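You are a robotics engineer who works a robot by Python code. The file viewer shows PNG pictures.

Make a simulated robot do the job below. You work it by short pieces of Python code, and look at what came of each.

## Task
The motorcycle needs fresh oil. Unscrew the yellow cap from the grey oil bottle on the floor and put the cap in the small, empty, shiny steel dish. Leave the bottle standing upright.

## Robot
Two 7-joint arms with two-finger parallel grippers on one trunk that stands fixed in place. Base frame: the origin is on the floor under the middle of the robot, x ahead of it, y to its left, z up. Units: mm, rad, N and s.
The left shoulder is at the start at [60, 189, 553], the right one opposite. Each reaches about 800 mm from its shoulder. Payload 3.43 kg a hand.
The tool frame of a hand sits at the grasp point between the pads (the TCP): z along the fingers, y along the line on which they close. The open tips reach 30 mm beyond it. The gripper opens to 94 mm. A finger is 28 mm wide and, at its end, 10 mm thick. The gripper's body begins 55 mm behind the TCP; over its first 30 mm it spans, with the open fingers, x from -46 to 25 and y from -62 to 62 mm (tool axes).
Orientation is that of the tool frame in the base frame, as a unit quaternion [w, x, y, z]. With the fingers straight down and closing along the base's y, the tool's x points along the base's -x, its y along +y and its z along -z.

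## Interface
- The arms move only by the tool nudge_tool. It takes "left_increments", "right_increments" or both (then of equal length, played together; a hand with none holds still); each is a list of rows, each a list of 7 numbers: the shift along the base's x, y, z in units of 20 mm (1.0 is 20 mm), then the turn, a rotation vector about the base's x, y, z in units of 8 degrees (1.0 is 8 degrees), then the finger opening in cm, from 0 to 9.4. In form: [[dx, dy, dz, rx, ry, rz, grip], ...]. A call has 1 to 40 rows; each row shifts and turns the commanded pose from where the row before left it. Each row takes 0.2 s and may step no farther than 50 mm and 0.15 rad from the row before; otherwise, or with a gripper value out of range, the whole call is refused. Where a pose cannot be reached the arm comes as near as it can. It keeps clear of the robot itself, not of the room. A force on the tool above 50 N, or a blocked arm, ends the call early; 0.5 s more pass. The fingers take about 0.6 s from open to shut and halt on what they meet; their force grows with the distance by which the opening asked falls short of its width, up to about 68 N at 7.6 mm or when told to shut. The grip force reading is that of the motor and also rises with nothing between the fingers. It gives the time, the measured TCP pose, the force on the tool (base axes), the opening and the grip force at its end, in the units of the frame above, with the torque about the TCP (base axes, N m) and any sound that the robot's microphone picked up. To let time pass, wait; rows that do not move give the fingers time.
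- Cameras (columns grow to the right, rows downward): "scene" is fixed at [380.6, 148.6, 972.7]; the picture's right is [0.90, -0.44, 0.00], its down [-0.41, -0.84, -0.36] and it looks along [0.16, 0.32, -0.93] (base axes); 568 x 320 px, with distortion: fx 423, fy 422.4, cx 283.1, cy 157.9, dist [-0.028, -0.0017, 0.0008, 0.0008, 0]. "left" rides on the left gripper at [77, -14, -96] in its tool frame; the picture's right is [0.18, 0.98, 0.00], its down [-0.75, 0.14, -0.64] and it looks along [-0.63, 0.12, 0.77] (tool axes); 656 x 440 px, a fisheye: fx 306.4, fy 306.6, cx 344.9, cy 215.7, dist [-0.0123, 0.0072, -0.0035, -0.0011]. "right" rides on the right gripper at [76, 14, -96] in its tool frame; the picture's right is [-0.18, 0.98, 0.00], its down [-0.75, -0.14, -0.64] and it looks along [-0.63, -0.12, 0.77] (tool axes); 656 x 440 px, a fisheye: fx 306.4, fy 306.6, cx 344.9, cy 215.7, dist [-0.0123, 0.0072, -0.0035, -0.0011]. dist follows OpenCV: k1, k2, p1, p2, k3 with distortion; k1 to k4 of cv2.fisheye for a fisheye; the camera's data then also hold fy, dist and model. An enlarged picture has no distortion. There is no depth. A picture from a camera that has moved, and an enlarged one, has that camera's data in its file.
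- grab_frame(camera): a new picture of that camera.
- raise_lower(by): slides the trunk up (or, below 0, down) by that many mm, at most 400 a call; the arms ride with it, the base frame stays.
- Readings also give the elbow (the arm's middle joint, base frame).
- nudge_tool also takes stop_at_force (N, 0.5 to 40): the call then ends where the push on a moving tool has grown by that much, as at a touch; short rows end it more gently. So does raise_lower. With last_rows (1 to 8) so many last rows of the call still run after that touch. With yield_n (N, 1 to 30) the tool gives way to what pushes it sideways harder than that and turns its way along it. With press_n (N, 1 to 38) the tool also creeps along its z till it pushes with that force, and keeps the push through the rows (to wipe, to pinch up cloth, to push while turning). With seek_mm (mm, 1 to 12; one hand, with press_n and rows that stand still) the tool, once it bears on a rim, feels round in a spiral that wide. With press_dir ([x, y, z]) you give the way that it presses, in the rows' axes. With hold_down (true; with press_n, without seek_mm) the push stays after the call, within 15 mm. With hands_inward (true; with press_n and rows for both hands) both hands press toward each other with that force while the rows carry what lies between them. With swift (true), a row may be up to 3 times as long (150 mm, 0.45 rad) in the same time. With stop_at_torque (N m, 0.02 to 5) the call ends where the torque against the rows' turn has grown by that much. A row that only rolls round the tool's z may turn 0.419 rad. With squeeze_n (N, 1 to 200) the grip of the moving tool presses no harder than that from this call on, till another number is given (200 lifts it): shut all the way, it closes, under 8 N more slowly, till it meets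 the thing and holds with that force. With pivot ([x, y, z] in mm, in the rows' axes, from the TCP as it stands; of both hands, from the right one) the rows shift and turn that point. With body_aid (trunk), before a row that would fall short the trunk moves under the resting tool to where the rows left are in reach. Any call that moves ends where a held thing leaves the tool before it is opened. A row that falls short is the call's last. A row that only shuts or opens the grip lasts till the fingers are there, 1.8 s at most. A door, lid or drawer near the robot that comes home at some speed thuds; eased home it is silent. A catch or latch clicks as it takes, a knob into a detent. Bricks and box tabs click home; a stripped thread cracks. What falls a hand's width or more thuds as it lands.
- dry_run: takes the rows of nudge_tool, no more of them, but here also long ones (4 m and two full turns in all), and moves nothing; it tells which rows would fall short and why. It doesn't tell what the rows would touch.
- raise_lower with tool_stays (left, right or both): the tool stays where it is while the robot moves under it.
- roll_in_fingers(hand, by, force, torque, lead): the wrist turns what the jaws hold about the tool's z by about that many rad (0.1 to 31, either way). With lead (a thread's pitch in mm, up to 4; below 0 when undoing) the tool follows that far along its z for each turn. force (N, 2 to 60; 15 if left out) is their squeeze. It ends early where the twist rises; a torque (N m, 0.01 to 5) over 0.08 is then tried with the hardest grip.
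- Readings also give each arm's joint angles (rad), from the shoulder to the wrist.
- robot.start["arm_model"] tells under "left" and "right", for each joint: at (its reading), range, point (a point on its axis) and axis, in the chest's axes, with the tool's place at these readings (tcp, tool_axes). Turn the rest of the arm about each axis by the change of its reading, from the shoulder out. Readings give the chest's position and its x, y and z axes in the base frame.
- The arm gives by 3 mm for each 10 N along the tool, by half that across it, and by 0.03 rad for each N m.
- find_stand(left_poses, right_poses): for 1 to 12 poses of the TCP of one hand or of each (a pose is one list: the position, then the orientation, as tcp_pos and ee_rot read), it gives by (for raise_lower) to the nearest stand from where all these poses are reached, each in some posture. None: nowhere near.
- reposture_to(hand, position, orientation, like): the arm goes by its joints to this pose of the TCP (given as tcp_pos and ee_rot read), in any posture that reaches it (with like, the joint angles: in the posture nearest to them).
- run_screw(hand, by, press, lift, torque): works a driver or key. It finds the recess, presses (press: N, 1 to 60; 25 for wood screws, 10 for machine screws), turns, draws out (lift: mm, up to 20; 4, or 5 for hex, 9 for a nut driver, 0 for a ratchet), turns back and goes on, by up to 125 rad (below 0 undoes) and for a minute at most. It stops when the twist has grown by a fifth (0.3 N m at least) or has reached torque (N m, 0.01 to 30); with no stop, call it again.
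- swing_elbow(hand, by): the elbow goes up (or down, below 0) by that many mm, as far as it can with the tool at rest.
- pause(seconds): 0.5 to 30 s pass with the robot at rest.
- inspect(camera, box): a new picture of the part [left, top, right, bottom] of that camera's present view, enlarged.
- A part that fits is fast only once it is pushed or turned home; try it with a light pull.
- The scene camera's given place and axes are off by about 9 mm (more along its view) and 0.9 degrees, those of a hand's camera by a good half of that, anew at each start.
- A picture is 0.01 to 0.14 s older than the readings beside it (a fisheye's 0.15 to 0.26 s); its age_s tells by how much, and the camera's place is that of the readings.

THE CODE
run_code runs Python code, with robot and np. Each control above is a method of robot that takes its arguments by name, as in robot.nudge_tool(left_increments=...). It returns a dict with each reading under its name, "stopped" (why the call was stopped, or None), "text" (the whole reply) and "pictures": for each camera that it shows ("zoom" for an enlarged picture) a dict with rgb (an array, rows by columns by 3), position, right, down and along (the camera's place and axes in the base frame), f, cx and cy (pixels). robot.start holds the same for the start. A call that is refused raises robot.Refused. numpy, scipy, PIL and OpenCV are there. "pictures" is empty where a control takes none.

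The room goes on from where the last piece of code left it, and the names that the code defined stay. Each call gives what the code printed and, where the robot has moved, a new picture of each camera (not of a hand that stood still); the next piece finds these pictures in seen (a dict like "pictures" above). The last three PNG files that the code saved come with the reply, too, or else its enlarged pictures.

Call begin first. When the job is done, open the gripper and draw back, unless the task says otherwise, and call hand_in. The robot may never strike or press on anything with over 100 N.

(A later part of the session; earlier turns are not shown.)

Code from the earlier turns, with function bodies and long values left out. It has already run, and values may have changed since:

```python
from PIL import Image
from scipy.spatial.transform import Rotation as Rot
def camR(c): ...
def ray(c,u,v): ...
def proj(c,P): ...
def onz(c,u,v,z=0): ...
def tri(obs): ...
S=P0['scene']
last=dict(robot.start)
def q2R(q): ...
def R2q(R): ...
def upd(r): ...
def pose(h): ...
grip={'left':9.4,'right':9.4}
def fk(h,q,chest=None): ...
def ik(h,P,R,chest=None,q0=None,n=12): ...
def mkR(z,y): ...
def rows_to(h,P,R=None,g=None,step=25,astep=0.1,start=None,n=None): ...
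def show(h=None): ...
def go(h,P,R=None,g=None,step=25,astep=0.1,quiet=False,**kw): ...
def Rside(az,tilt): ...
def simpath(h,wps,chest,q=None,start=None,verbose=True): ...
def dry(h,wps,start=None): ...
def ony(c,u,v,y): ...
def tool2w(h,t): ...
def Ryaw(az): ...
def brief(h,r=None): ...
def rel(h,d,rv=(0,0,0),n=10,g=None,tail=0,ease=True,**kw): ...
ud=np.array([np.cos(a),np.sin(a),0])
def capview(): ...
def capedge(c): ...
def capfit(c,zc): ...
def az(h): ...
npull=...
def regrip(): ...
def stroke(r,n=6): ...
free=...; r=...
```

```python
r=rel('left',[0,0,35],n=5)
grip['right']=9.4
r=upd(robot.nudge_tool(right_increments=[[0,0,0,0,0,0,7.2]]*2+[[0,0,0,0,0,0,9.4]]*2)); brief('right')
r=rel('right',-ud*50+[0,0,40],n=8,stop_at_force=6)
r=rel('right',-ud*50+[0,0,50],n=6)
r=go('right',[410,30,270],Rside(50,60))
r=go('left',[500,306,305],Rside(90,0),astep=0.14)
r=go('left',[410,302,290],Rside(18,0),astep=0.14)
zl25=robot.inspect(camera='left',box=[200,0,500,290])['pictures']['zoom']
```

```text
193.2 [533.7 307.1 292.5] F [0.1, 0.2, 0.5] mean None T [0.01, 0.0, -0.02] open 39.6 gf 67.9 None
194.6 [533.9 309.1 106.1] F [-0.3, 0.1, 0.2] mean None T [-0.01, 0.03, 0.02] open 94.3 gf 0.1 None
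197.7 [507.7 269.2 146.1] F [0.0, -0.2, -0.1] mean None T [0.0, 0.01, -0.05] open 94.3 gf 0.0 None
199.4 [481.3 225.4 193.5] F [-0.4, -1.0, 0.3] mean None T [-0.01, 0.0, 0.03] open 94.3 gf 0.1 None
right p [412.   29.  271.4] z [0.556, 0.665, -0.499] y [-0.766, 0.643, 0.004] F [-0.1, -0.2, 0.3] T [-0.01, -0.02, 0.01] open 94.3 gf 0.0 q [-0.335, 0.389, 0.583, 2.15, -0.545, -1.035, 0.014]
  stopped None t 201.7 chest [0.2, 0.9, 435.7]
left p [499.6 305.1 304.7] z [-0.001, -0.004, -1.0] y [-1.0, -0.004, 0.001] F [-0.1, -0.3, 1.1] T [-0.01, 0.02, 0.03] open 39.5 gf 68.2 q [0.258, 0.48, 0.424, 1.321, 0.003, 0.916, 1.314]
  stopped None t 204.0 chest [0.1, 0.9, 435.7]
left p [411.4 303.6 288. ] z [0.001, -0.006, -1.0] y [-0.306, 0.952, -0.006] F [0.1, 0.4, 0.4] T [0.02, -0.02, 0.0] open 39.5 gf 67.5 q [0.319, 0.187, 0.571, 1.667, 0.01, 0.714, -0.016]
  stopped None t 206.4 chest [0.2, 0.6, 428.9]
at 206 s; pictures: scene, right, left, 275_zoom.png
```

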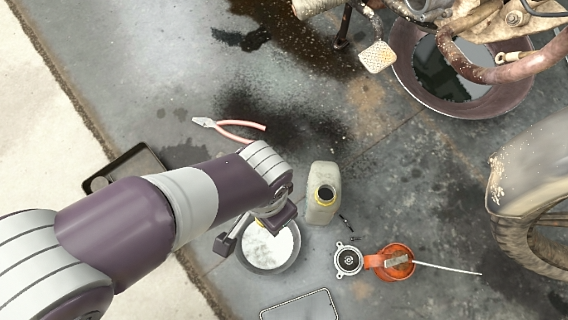

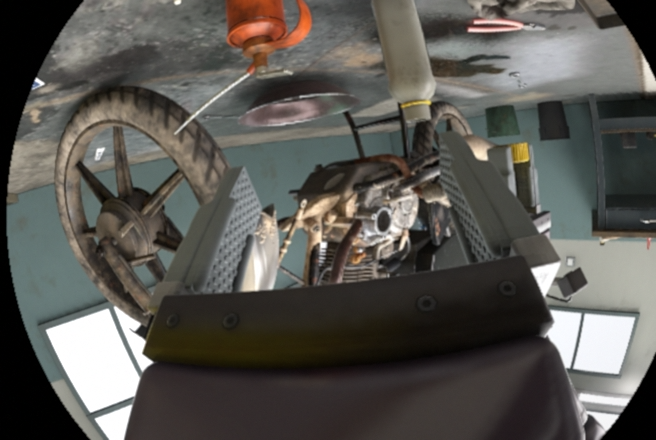

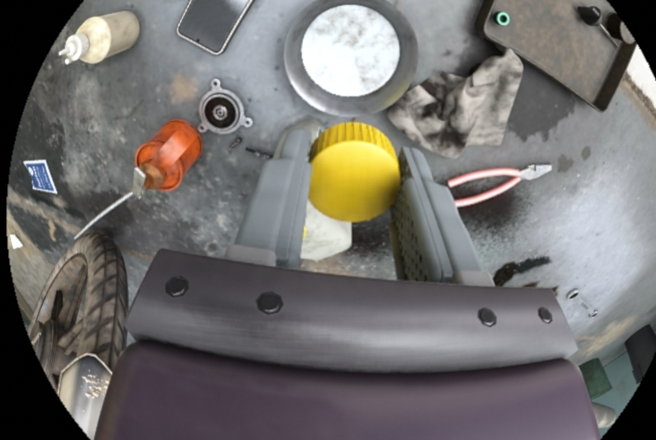

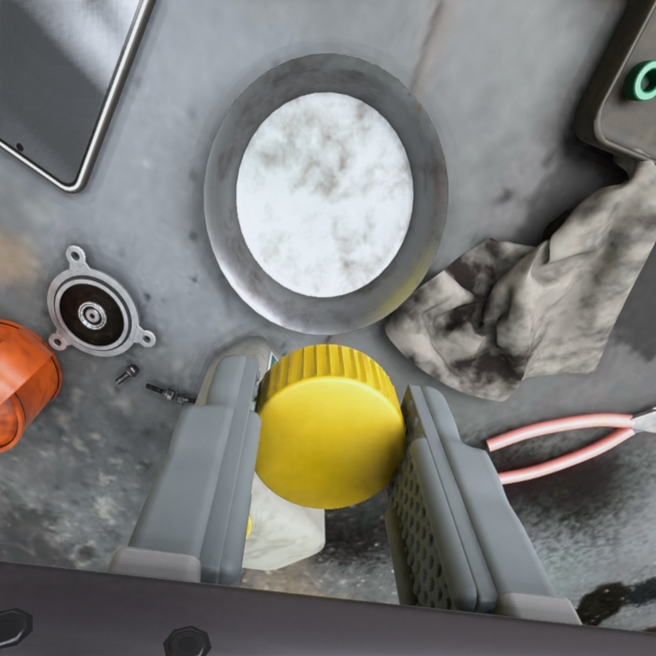

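```python
pts=np.array([onz(zl25,u,v,-2)[:2] for u,v in[(236,198),(413,200),(325,92),(325,297)]]);print(pts,pts.mean(0))
D=pts.mean(0)+[2,0]
dry('left',[([*D,120],Rside(18,0)),([*D,32],Rside(18,0))])
r=go('left',[*D,170],Rside(18,0),step=20)
r=go('left',[*D,70],Rside(18,0),step=12,stop_at_force=6)
zl26=robot.inspect(camera='left',box=[200,0,500,290])['pictures']['zoom']
```

```text
[[419.17 246.11]
 [362.62 352.51]
 [341.82 272.12]
 [447.17 331.31]] [392.7  300.51]
every row is in reach
left p [396.5 300.6 171.3] z [0.0, 0.0, -1.0] y [-0.306, 0.952, 0.0] F [0.6, -1.0, -0.4] T [-0.03, 0.01, -0.01] open 39.5 gf 68.4 q [0.321, 0.391, 0.731, 1.628, 0.0, 0.387, -0.009]
  stopped None t 208.1 chest [0.2, 0.6, 429.0]
left p [391.6 299.4  68.7] z [0.0, 0.0, -1.0] y [-0.306, 0.952, 0.0] F [-0.7, -0.1, 0.7] T [0.03, -0.03, -0.02] open 39.5 gf 68.0 q [0.319, 0.67, 0.808, 1.461, 0.0, 0.199, -0.007]
  stopped None t 212.8 chest [0.3, 0.6, 428.9]
at 213 s; pictures: scene, left, 280_zoom.png
```

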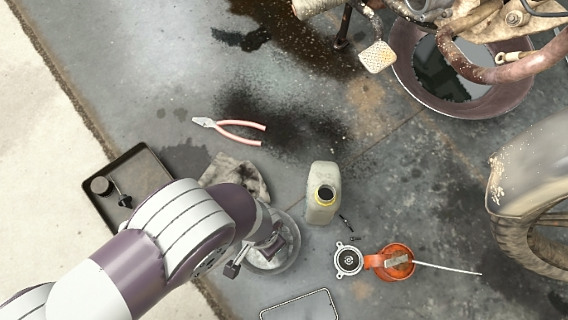

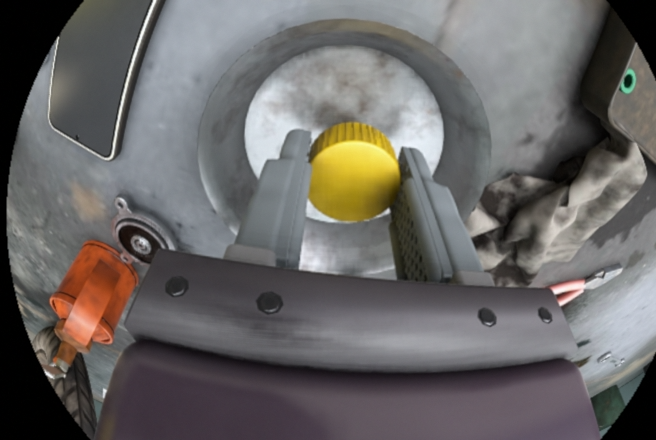

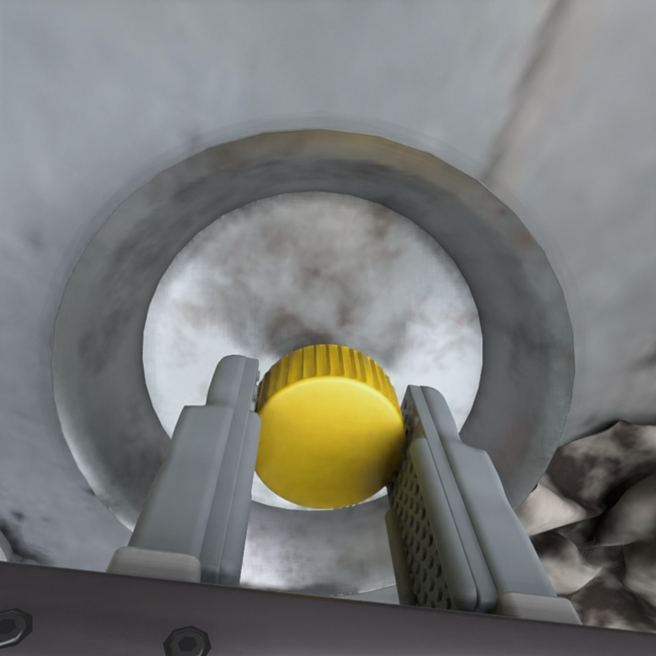

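```python
r=rel('left',[4,0,-22],n=5,stop_at_force=4)
r=upd(robot.nudge_tool(left_increments=[[0,0,-0.06,0,0,0,0]]*18,stop_at_force=3)); brief('left',r)
zl27=robot.inspect(camera='left',box=[200,0,500,290])['pictures']['zoom']
```

```text
214.2 [395.9 298.5  47.1] F [0.0, -1.4, 0.4] mean None T [0.03, 0.02, 0.02] open 39.5 gf 67.7 None
217.2 [395.  298.5  35.7] F [-0.5, -0.3, -0.5] mean None T [0.03, 0.0, -0.04] open 39.5 gf 68.8 stopped in row 12 (left hand): the force on the tool changed by as much as was asked; the commanded pose now lies on the row's line, as far along as the tool got
at 217 s; pictures: scene, left, 284_zoom.png
```

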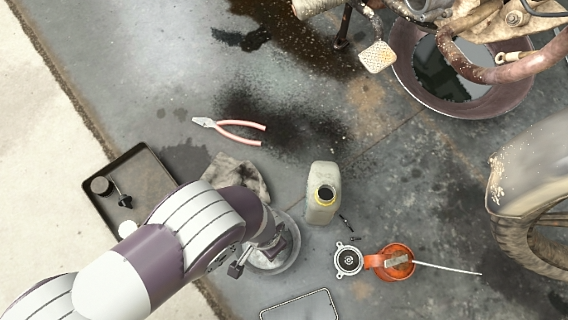

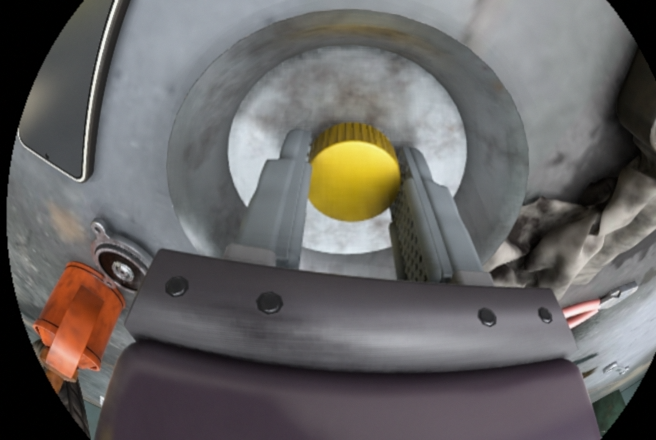

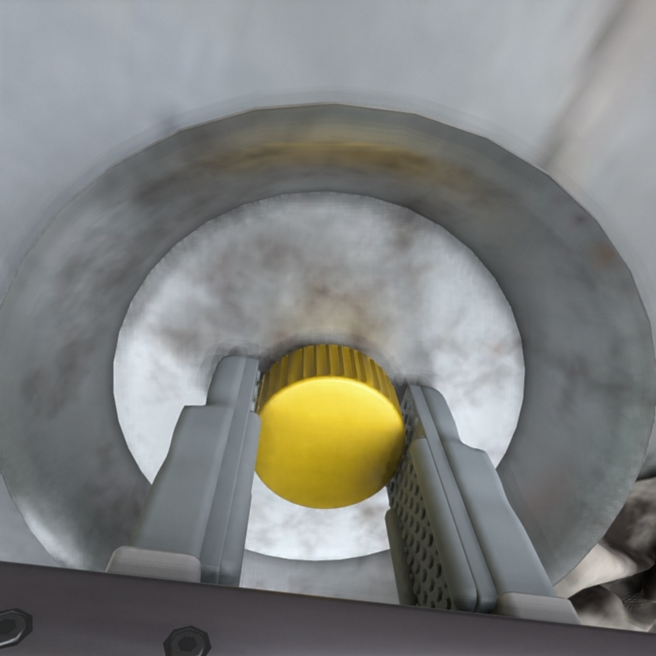

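```python
grip['left']=5.8
r=upd(robot.nudge_tool(left_increments=[[0,0,0,0,0,0,5.8]]*4)); brief('left')
r=rel('left',[0,0,50],n=6)
r=go('left',[400,300,200],Rside(18,0),step=20)
zl28=robot.inspect(camera='left',box=[200,0,500,290])['pictures']['zoom']
r=go('right',[370,-80,280],Rside(55,45))
r=go('left',[420,305,320],Rside(18,0),g=9.4,step=20)
wp=[([500,331,340],Rside(18,63)),([500,262,300],Rside(58.2,63)),([505,265,185],Rside(58.2,63)),([533.5,309.5,105.7],Rside(58.2,63))]
q,st=simpath('left',wp,np.array(last['chest position']))
dry('left',wp)
```

```text
218.8 [395.  298.5  35.7] F [0.5, -0.1, 0.3] mean None T [0.0, 0.01, -0.02] open 58.4 gf 0.2 None
220.2 [395.2 299.3  85.9] F [0.0, -0.3, 0.3] mean None T [-0.01, 0.0, 0.03] open 58.4 gf 0.1 None
left p [398.8 299.  200.5] z [0.004, 0.001, -1.0] y [-0.316, 0.949, -0.001] F [0.7, -0.5, -0.4] T [0.01, 0.03, 0.01] open 58.4 gf 0.0 q [0.312, 0.323, 0.695, 1.665, 0.0, 0.456, 0.007]
  stopped None t 221.9 chest [0.2, 0.6, 428.9]
right p [372.5 -77.7 280.7] z [0.406, 0.582, -0.705] y [-0.821, 0.571, -0.002] F [0.6, 0.1, 1.0] T [0.01, 0.01, -0.02] open 94.3 gf 0.2 q [0.04, 0.22, 0.424, 2.363, -1.126, -0.724, 0.166]
  stopped None t 223.3 chest [0.2, 0.5, 428.9]
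left p [422.6 306.7 318.7] z [0.002, 0.0, -1.0] y [-0.308, 0.951, -0.0] F [-0.7, 0.4, -0.5] T [-0.02, -0.01, -0.02] open 94.0 gf 0.1 q [0.314, 0.192, 0.503, 1.625, 0.0, 0.82, -0.002]
  stopped None t 225.2 chest [0.1, 0.5, 428.9]
[500. 331. 340.] 0.0 [ 0.31 -0.06  0.93  1.83  0.   -0.66 -0.  ] [[188.0, 230.0, 664.0], [326.0, 275.0, 433.0]]
[500. 262. 300.] 0.0 [-0.23  0.36  0.71  1.65  1.49 -1.01 -0.48] [[265.0, 140.0, 625.0], [404.0, 107.0, 393.0]]
[505. 265. 185.] 0.0 [-0.22  0.68  0.8   1.43  1.36 -1.03 -0.26] [[314.0, 131.0, 533.0], [409.0, 110.0, 278.0]]
[533.5 309.5 105.7] 0.0 [-0.09  1.    0.75  1.16  1.23 -1.01 -0.25] [[342.0, 163.0, 454.0], [437.0, 154.0, 199.0]]
every row is in reach
at 225 s; pictures: scene, right, left, 289_zoom.png
```

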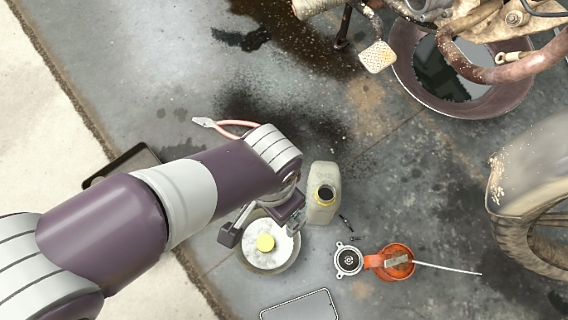

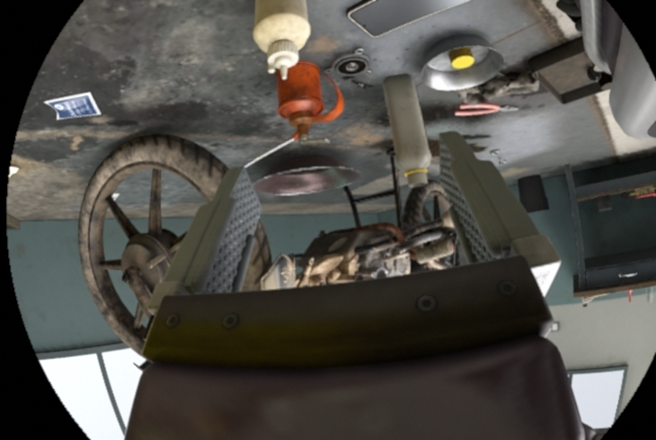

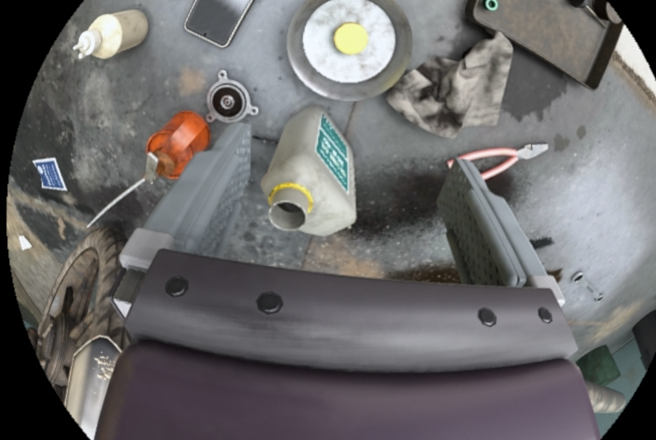

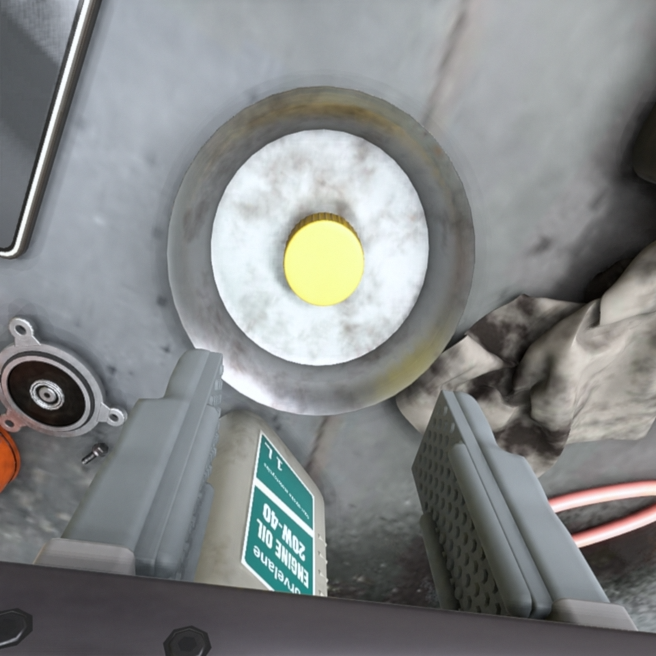

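```python
for P,R in wp[:2]:
    r=go('left',P,R,astep=0.08)
r=go('left',*wp[2],step=15,stop_at_force=6)
zl29=robot.inspect(camera='left',box=[200,0,500,260])['pictures']['zoom']
```

```text
left p [498.4 329.9 341.8] z [0.845, 0.275, -0.459] y [-0.309, 0.951, 0.002] F [0.8, 0.4, -0.2] T [0.02, 0.01, 0.0] open 94.0 gf 0.1 q [0.311, -0.14, 1.061, 1.754, 0.005, -0.63, -0.003]
  stopped None t 228.6 chest [0.5, 0.7, 436.8]
left p [500.  261.5 300.1] z [0.467, 0.76, -0.451] y [-0.851, 0.525, 0.002] F [-0.3, 0.2, -0.1] T [0.0, 0.0, -0.03] open 94.0 gf 0.0 q [-0.237, 0.309, 0.824, 1.56, 1.508, -1.016, -0.506]
  stopped None t 230.8 chest [-0.1, 0.1, 433.4]
left p [505.  267.5 183.8] z [0.467, 0.76, -0.451] y [-0.851, 0.525, 0.002] F [1.3, 0.8, 0.5] T [0.01, 0.01, 0.02] open 94.0 gf 0.1 q [-0.222, 0.642, 0.908, 1.333, 1.377, -1.035, -0.284]
  stopped None t 235.8 chest [0.0, 0.2, 433.4]
at 236 s; pictures: scene, left, 297_zoom.png
```

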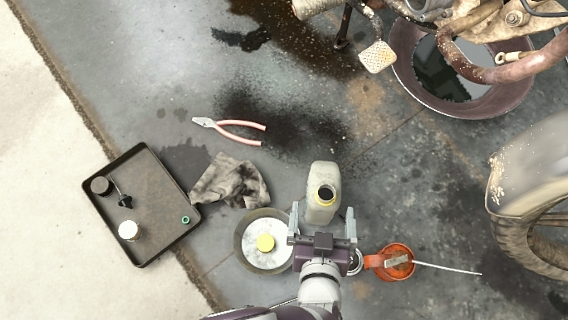

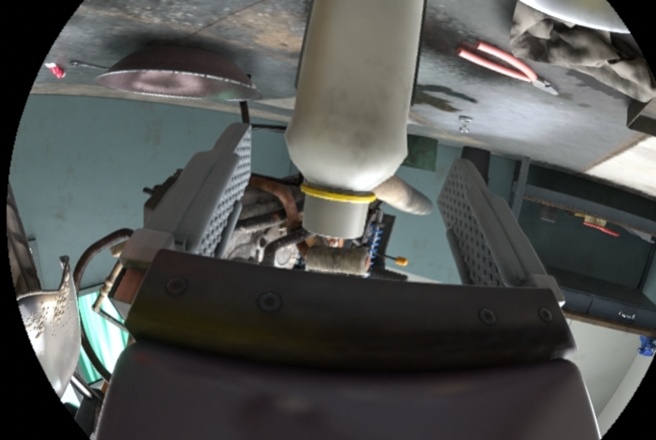

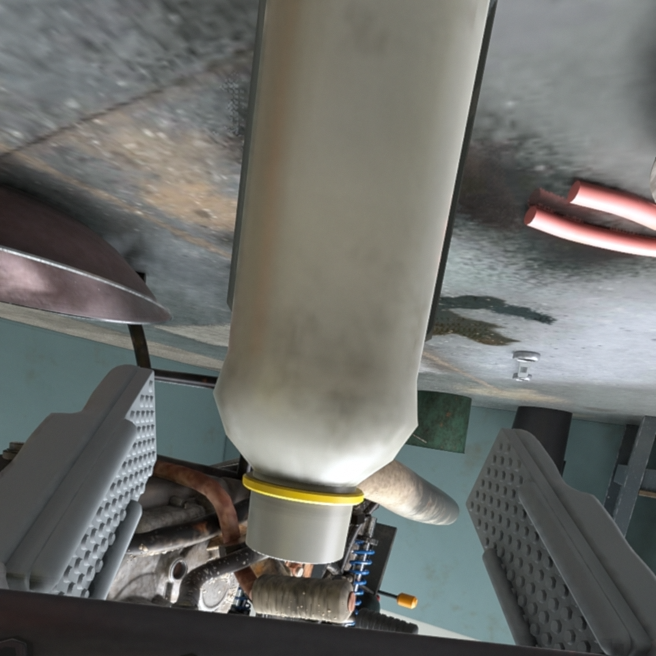

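```python
r=go('left',[533,308,109],Rside(58.2,63),step=7,stop_at_force=4)
p,_=pose('left')
r=rel('left',np.array([535,312.5,108])-p,n=4,stop_at_force=3,tail=1)
if not r['stopped']:
    grip['left']=0
    r=upd(robot.nudge_tool(left_increments=[[0,0,0,0,0,0,7.2]]*2+[[0,0,0,0,0,0,0]]*6)); brief('left',r)
    z_floor=pose('left')[0][2]
    r=rel('left',[0,0,9],n=10,tail=2)
    r=rel('left',[0,0,7],n=7,tail=3)
zs30=robot.inspect(camera='scene',box=[270,140,390,250])['pictures']['zoom']
```

```text
left p [533.8 305.9 108.6] z [0.469, 0.758, -0.453] y [-0.85, 0.526, 0.001] F [0.3, 0.7, -0.2] T [-0.01, 0.02, 0.01] open 94.0 gf 0.1 q [-0.101, 0.96, 0.848, 1.079, 1.255, -1.005, -0.272]
  stopped None t 239.9 chest [0.0, 0.2, 433.4]
241.0 [533.9 312.  108.5] F [-0.1, 0.3, 0.6] mean None T [-0.02, -0.06, 0.0] open 94.0 gf 0.1 None
243.2 [533.9 312.2 108.9] F [1.5, -0.7, 0.3] mean [0.84, -0.51, 0.31] T [-0.15, 0.02, -0.02] open 64.4 gf 67.6 None
245.7 [535.6 311.9 117.3] F [-0.3, 0.7, -9.1] mean [0.12, 0.13, -8.38] T [-0.15, 0.15, 0.02] open 64.4 gf 68.4 None
247.8 [535.1 311.7 122. ] F [0.1, -0.3, -8.0] mean [-0.31, -0.15, -8.47] T [-0.13, 0.1, 0.02] open 64.4 gf 68.0 None
at 248 s; pictures: scene, left, 304_zoom.png
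```

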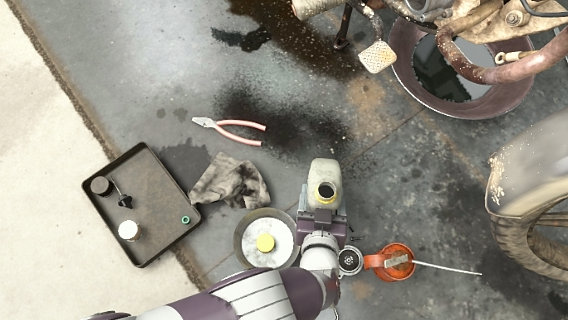

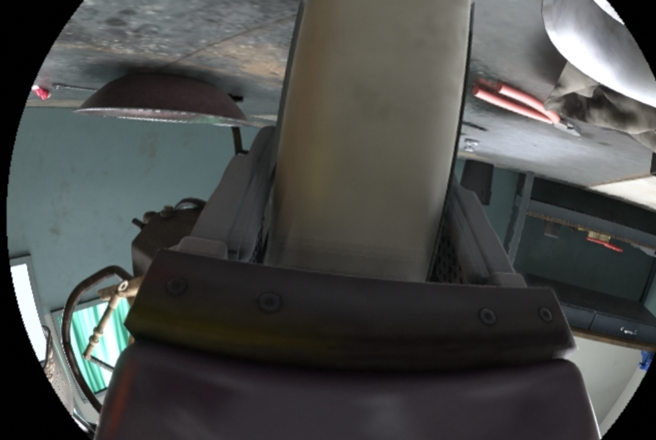

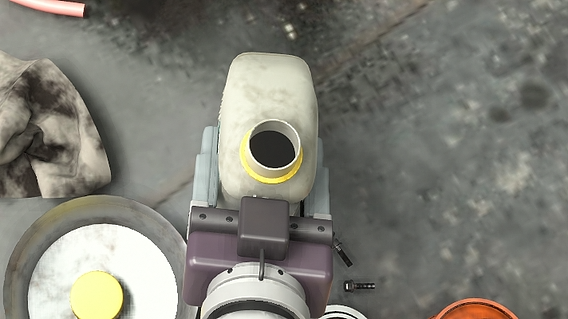

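```python
p,R=pose('left')
dry('left',[([566,407,125],Rot.from_euler('z',35,degrees=True)*R),([566,407,104],Rot.from_euler('z',35,degrees=True)*R)])
r=rel('left',np.array([566,407,125])-p,[0,0,35],n=36,tail=3,stop_at_force=7)
if not r['stopped']:
    r=rel('left',[0,0,-8],n=7,tail=2)
    for i in range(11):
        r=upd(robot.nudge_tool(left_increments=[[0,0,-0.1,0,0,0,0]]+[[0,0,0,0,0,0,0]]*2)); brief('left',r)
        if r['left_mean force'][2]>6 or r['stopped']: break
zs31=robot.inspect(camera='scene',box=[270,100,380,210])['pictures']['zoom']
```

```text
every row is in reach
255.8 [565.9 407.5 125. ] F [0.2, -0.2, -8.4] mean [0.24, -0.13, -8.23] T [-0.17, 0.0, -0.03] open 64.4 gf 67.9 None
257.7 [566.  405.6 117.2] F [-0.5, -0.8, -8.4] mean [-0.19, -0.29, -8.08] T [-0.19, 0.02, -0.01] open 64.4 gf 68.3 None
258.5 [566.  407.4 113.5] F [-0.3, -0.6, -8.2] mean [0.2, -0.43, -8.24] T [-0.22, -0.01, -0.05] open 64.4 gf 68.1 None
259.2 [565.  406.7 113.7] F [0.1, -0.1, -8.9] mean [0.62, -0.13, -8.46] T [-0.19, -0.01, 0.03] open 64.4 gf 68.2 None
259.9 [563.6 407.4 111.2] F [-1.2, 0.5, -8.3] mean [0.1, 0.02, -8.72] T [-0.2, 0.0, -0.02] open 64.4 gf 68.1 None
260.7 [564.5 407.  109.7] F [0.7, -0.2, -8.9] mean [-0.36, 0.07, -8.45] T [-0.16, -0.02, 0.01] open 64.4 gf 67.9 None
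261.4 [566.2 407.1 108.7] F [0.2, 0.1, -7.4] mean [-0.06, -0.55, -7.82] T [-0.13, 0.01, 0.02] open 64.4 gf 67.3 None
262.1 [566.4 407.2 108.4] F [-0.4, -0.1, -1.0] mean [-0.22, -0.45, -2.07] T [-0.12, 0.02, -0.05] open 64.4 gf 68.6 None
262.8 [566.4 407.2 108.4] F [-1.0, -0.7, 5.5] mean [0.41, -0.41, 5.05] T [-0.17, 0.21, 0.14] open 64.4 gf 67.3 None
263.5 [566.4 407.2 108.4] F [-2.4, -1.9, 12.5] mean [-2.49, -1.61, 11.45] T [0.16, 0.26, 0.32] open 64.4 gf 67.9 None
at 264 s; pictures: scene, left, 317_zoom.png
```

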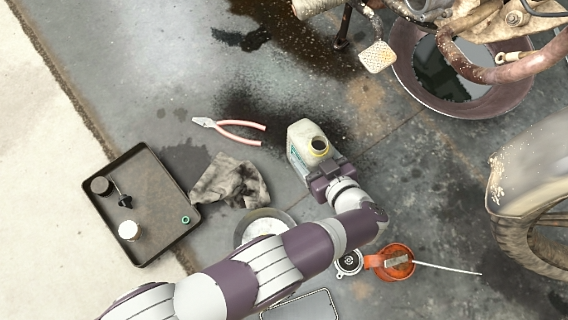

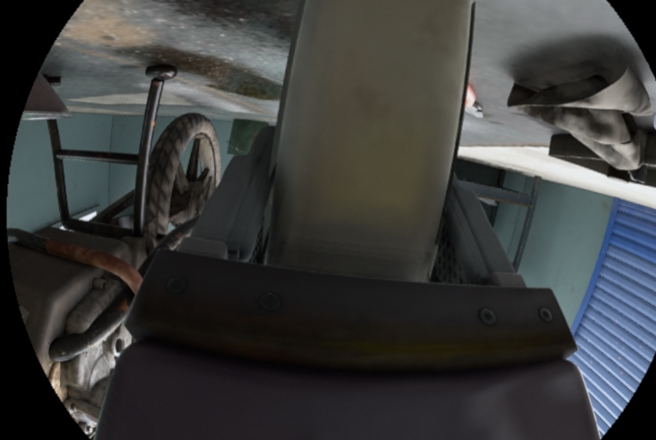

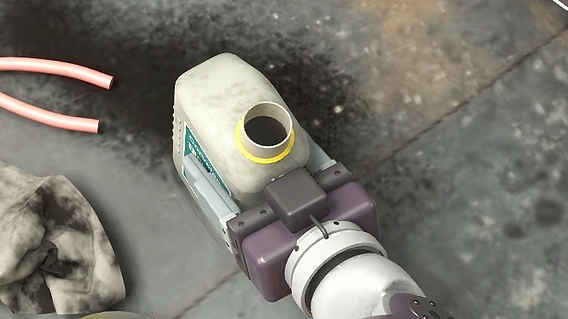

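```python
r=rel('left',[0,0,3.5],n=2,tail=2)
grip['left']=9.4
r=upd(robot.nudge_tool(left_increments=[[0,0,0,0,0,0,7.2]]*2+[[0,0,0,0,0,0,9.4]]*2)); brief('left')
r=rel('left',[2,-42,50],n=8,stop_at_force=6)
r=rel('left',[1,-15,50],n=6,stop_at_force=6)
r=go('left',[565,350,320],Rside(93,63),step=20)
r=go('left',[500,380,350],Rside(50,63),astep=0.08)
r=go('left',[440,420,380],Rside(31.3,63),astep=0.08)
r=go('left',[330,353,350],Rside(31.3,0),astep=0.08)
r=go('left',[290,420,350],Rside(0,0),astep=0.08)
r=upd(robot.pause(seconds=2))
Sf=robot.grab_frame(camera='scene')['pictures']['scene']
Image.fromarray(np.vstack([S['rgb'],Sf['rgb']])).resize((1136,1280),Image.LANCZOS).save('cmp.png')
zf=robot.inspect(camera='scene',box=[220,105,380,285])['pictures']['zoom']
Image.fromarray(zf['rgb']).save('zf.png')
zf2=robot.inspect(camera='left',box=[200,30,420,270])['pictures']['zoom']
Image.fromarray(zf2['rgb']).save('zf2.png')
```

```text
264.4 [566.5 407.2 108.4] F [-0.6, -0.6, 1.4] mean [-1.01, -0.13, 2.95] T [0.3, 0.02, 0.22] open 64.4 gf 68.1 None
266.2 [565.2 408.  107.7] F [0.4, 0.4, -0.6] mean None T [-0.02, -0.01, 0.03] open 93.8 gf 0.0 None
269.3 [566.  366.2 156.1] F [-0.9, 0.2, -0.4] mean None T [-0.01, -0.01, 0.0] open 93.8 gf 0.0 None
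271.9 [568.7 350.5 205.9] F [0.5, -0.3, 0.2] mean None T [0.0, -0.02, 0.01] open 93.8 gf 0.1 None
left p [563.6 348.9 319.3] z [-0.046, 0.888, -0.458] y [-0.999, -0.053, -0.003] F [0.5, -0.5, 0.0] T [-0.01, -0.01, -0.01] open 93.8 gf 0.0 q [-0.044, 0.843, 0.372, 1.035, 2.002, -1.346, -0.915]
  stopped None t 273.7 chest [1.0, 0.1, 429.8]
left p [499.4 380.9 350.4] z [0.575, 0.685, -0.448] y [-0.765, 0.644, 0.003] F [0.0, 0.7, -0.6] T [-0.01, 0.01, 0.0] open 93.8 gf 0.0 q [0.161, 0.091, 0.801, 1.726, 1.012, -0.757, -0.499]
  stopped None t 276.1 chest [0.7, 0.2, 429.8]
left p [439.9 417.9 379.7] z [0.76, 0.463, -0.456] y [-0.519, 0.855, 0.004] F [0.1, -0.5, -1.3] T [0.0, -0.02, 0.01] open 93.8 gf 0.1 q [0.545, -0.176, 0.866, 1.944, 0.005, -0.59, -0.005]
  stopped None t 277.7 chest [0.1, 0.7, 437.5]
left p [332.3 356.  351.4] z [0.002, -0.006, -1.0] y [-0.525, 0.851, -0.006] F [-0.1, -0.2, -0.8] T [-0.05, -0.01, -0.02] open 93.8 gf 0.1 q [0.553, 0.017, 0.463, 1.902, 0.007, 0.757, -0.009]
  stopped None t 281.4 chest [-0.0, -1.0, 446.3]
left p [289.4 420.7 348.8] z [0.006, -0.0, -1.0] y [0.004, 1.0, 0.0] F [0.1, -0.3, 0.0] T [-0.03, 0.0, -0.01] open 93.8 gf 0.1 q [0.792, 0.021, 0.459, 1.874, 0.003, 0.78, -0.801]
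  stopped None t 283.2 chest [-0.5, 0.4, 437.4]
at 285 s; pictures: scene, left, cmp.png, zf.png, zf2.png
```

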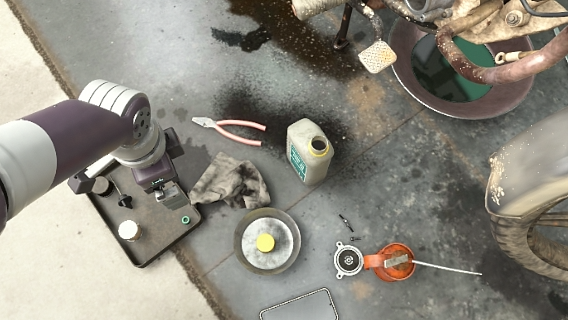

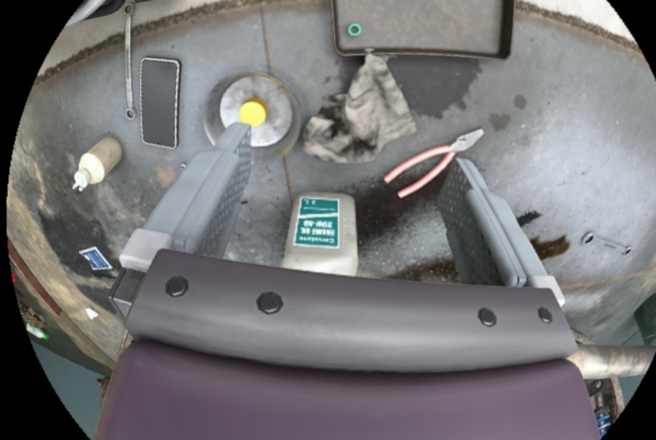

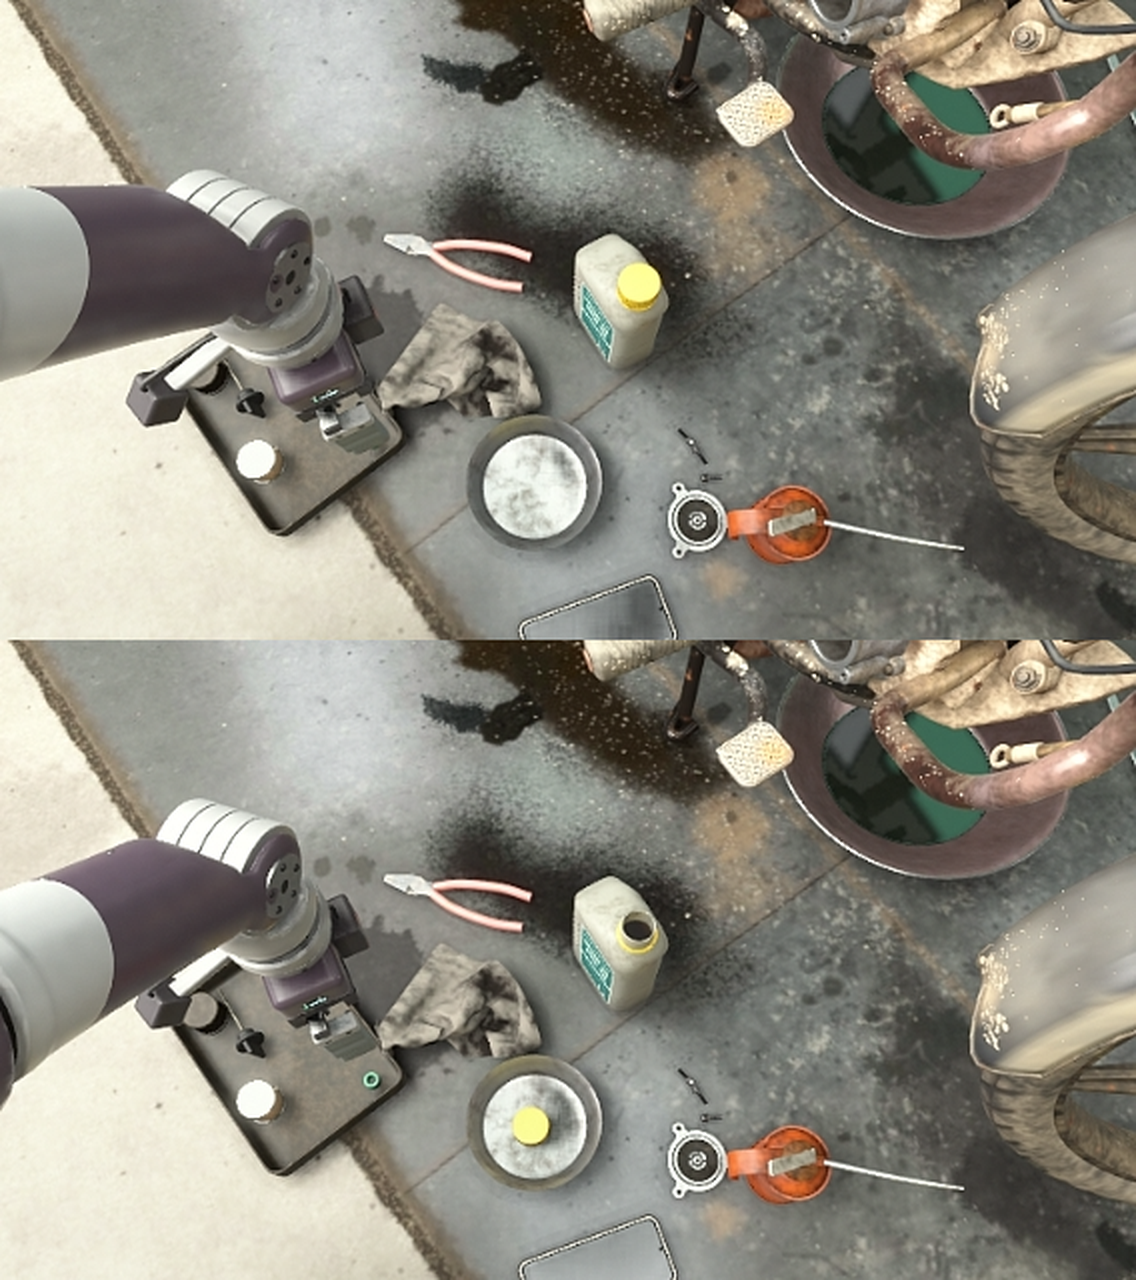

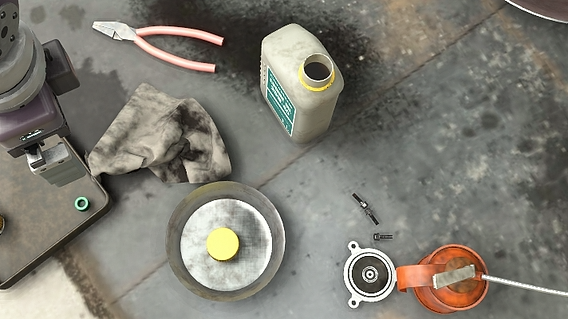

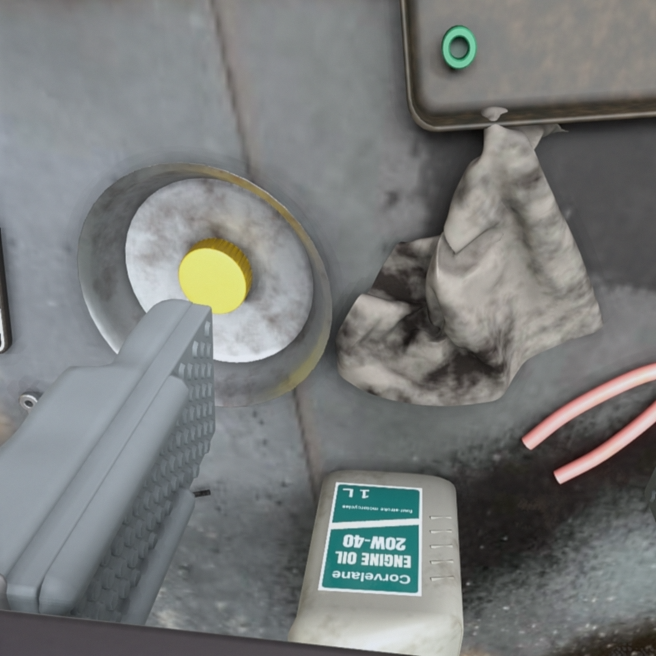

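Request:
hand_in()

```text
Handed in.
```

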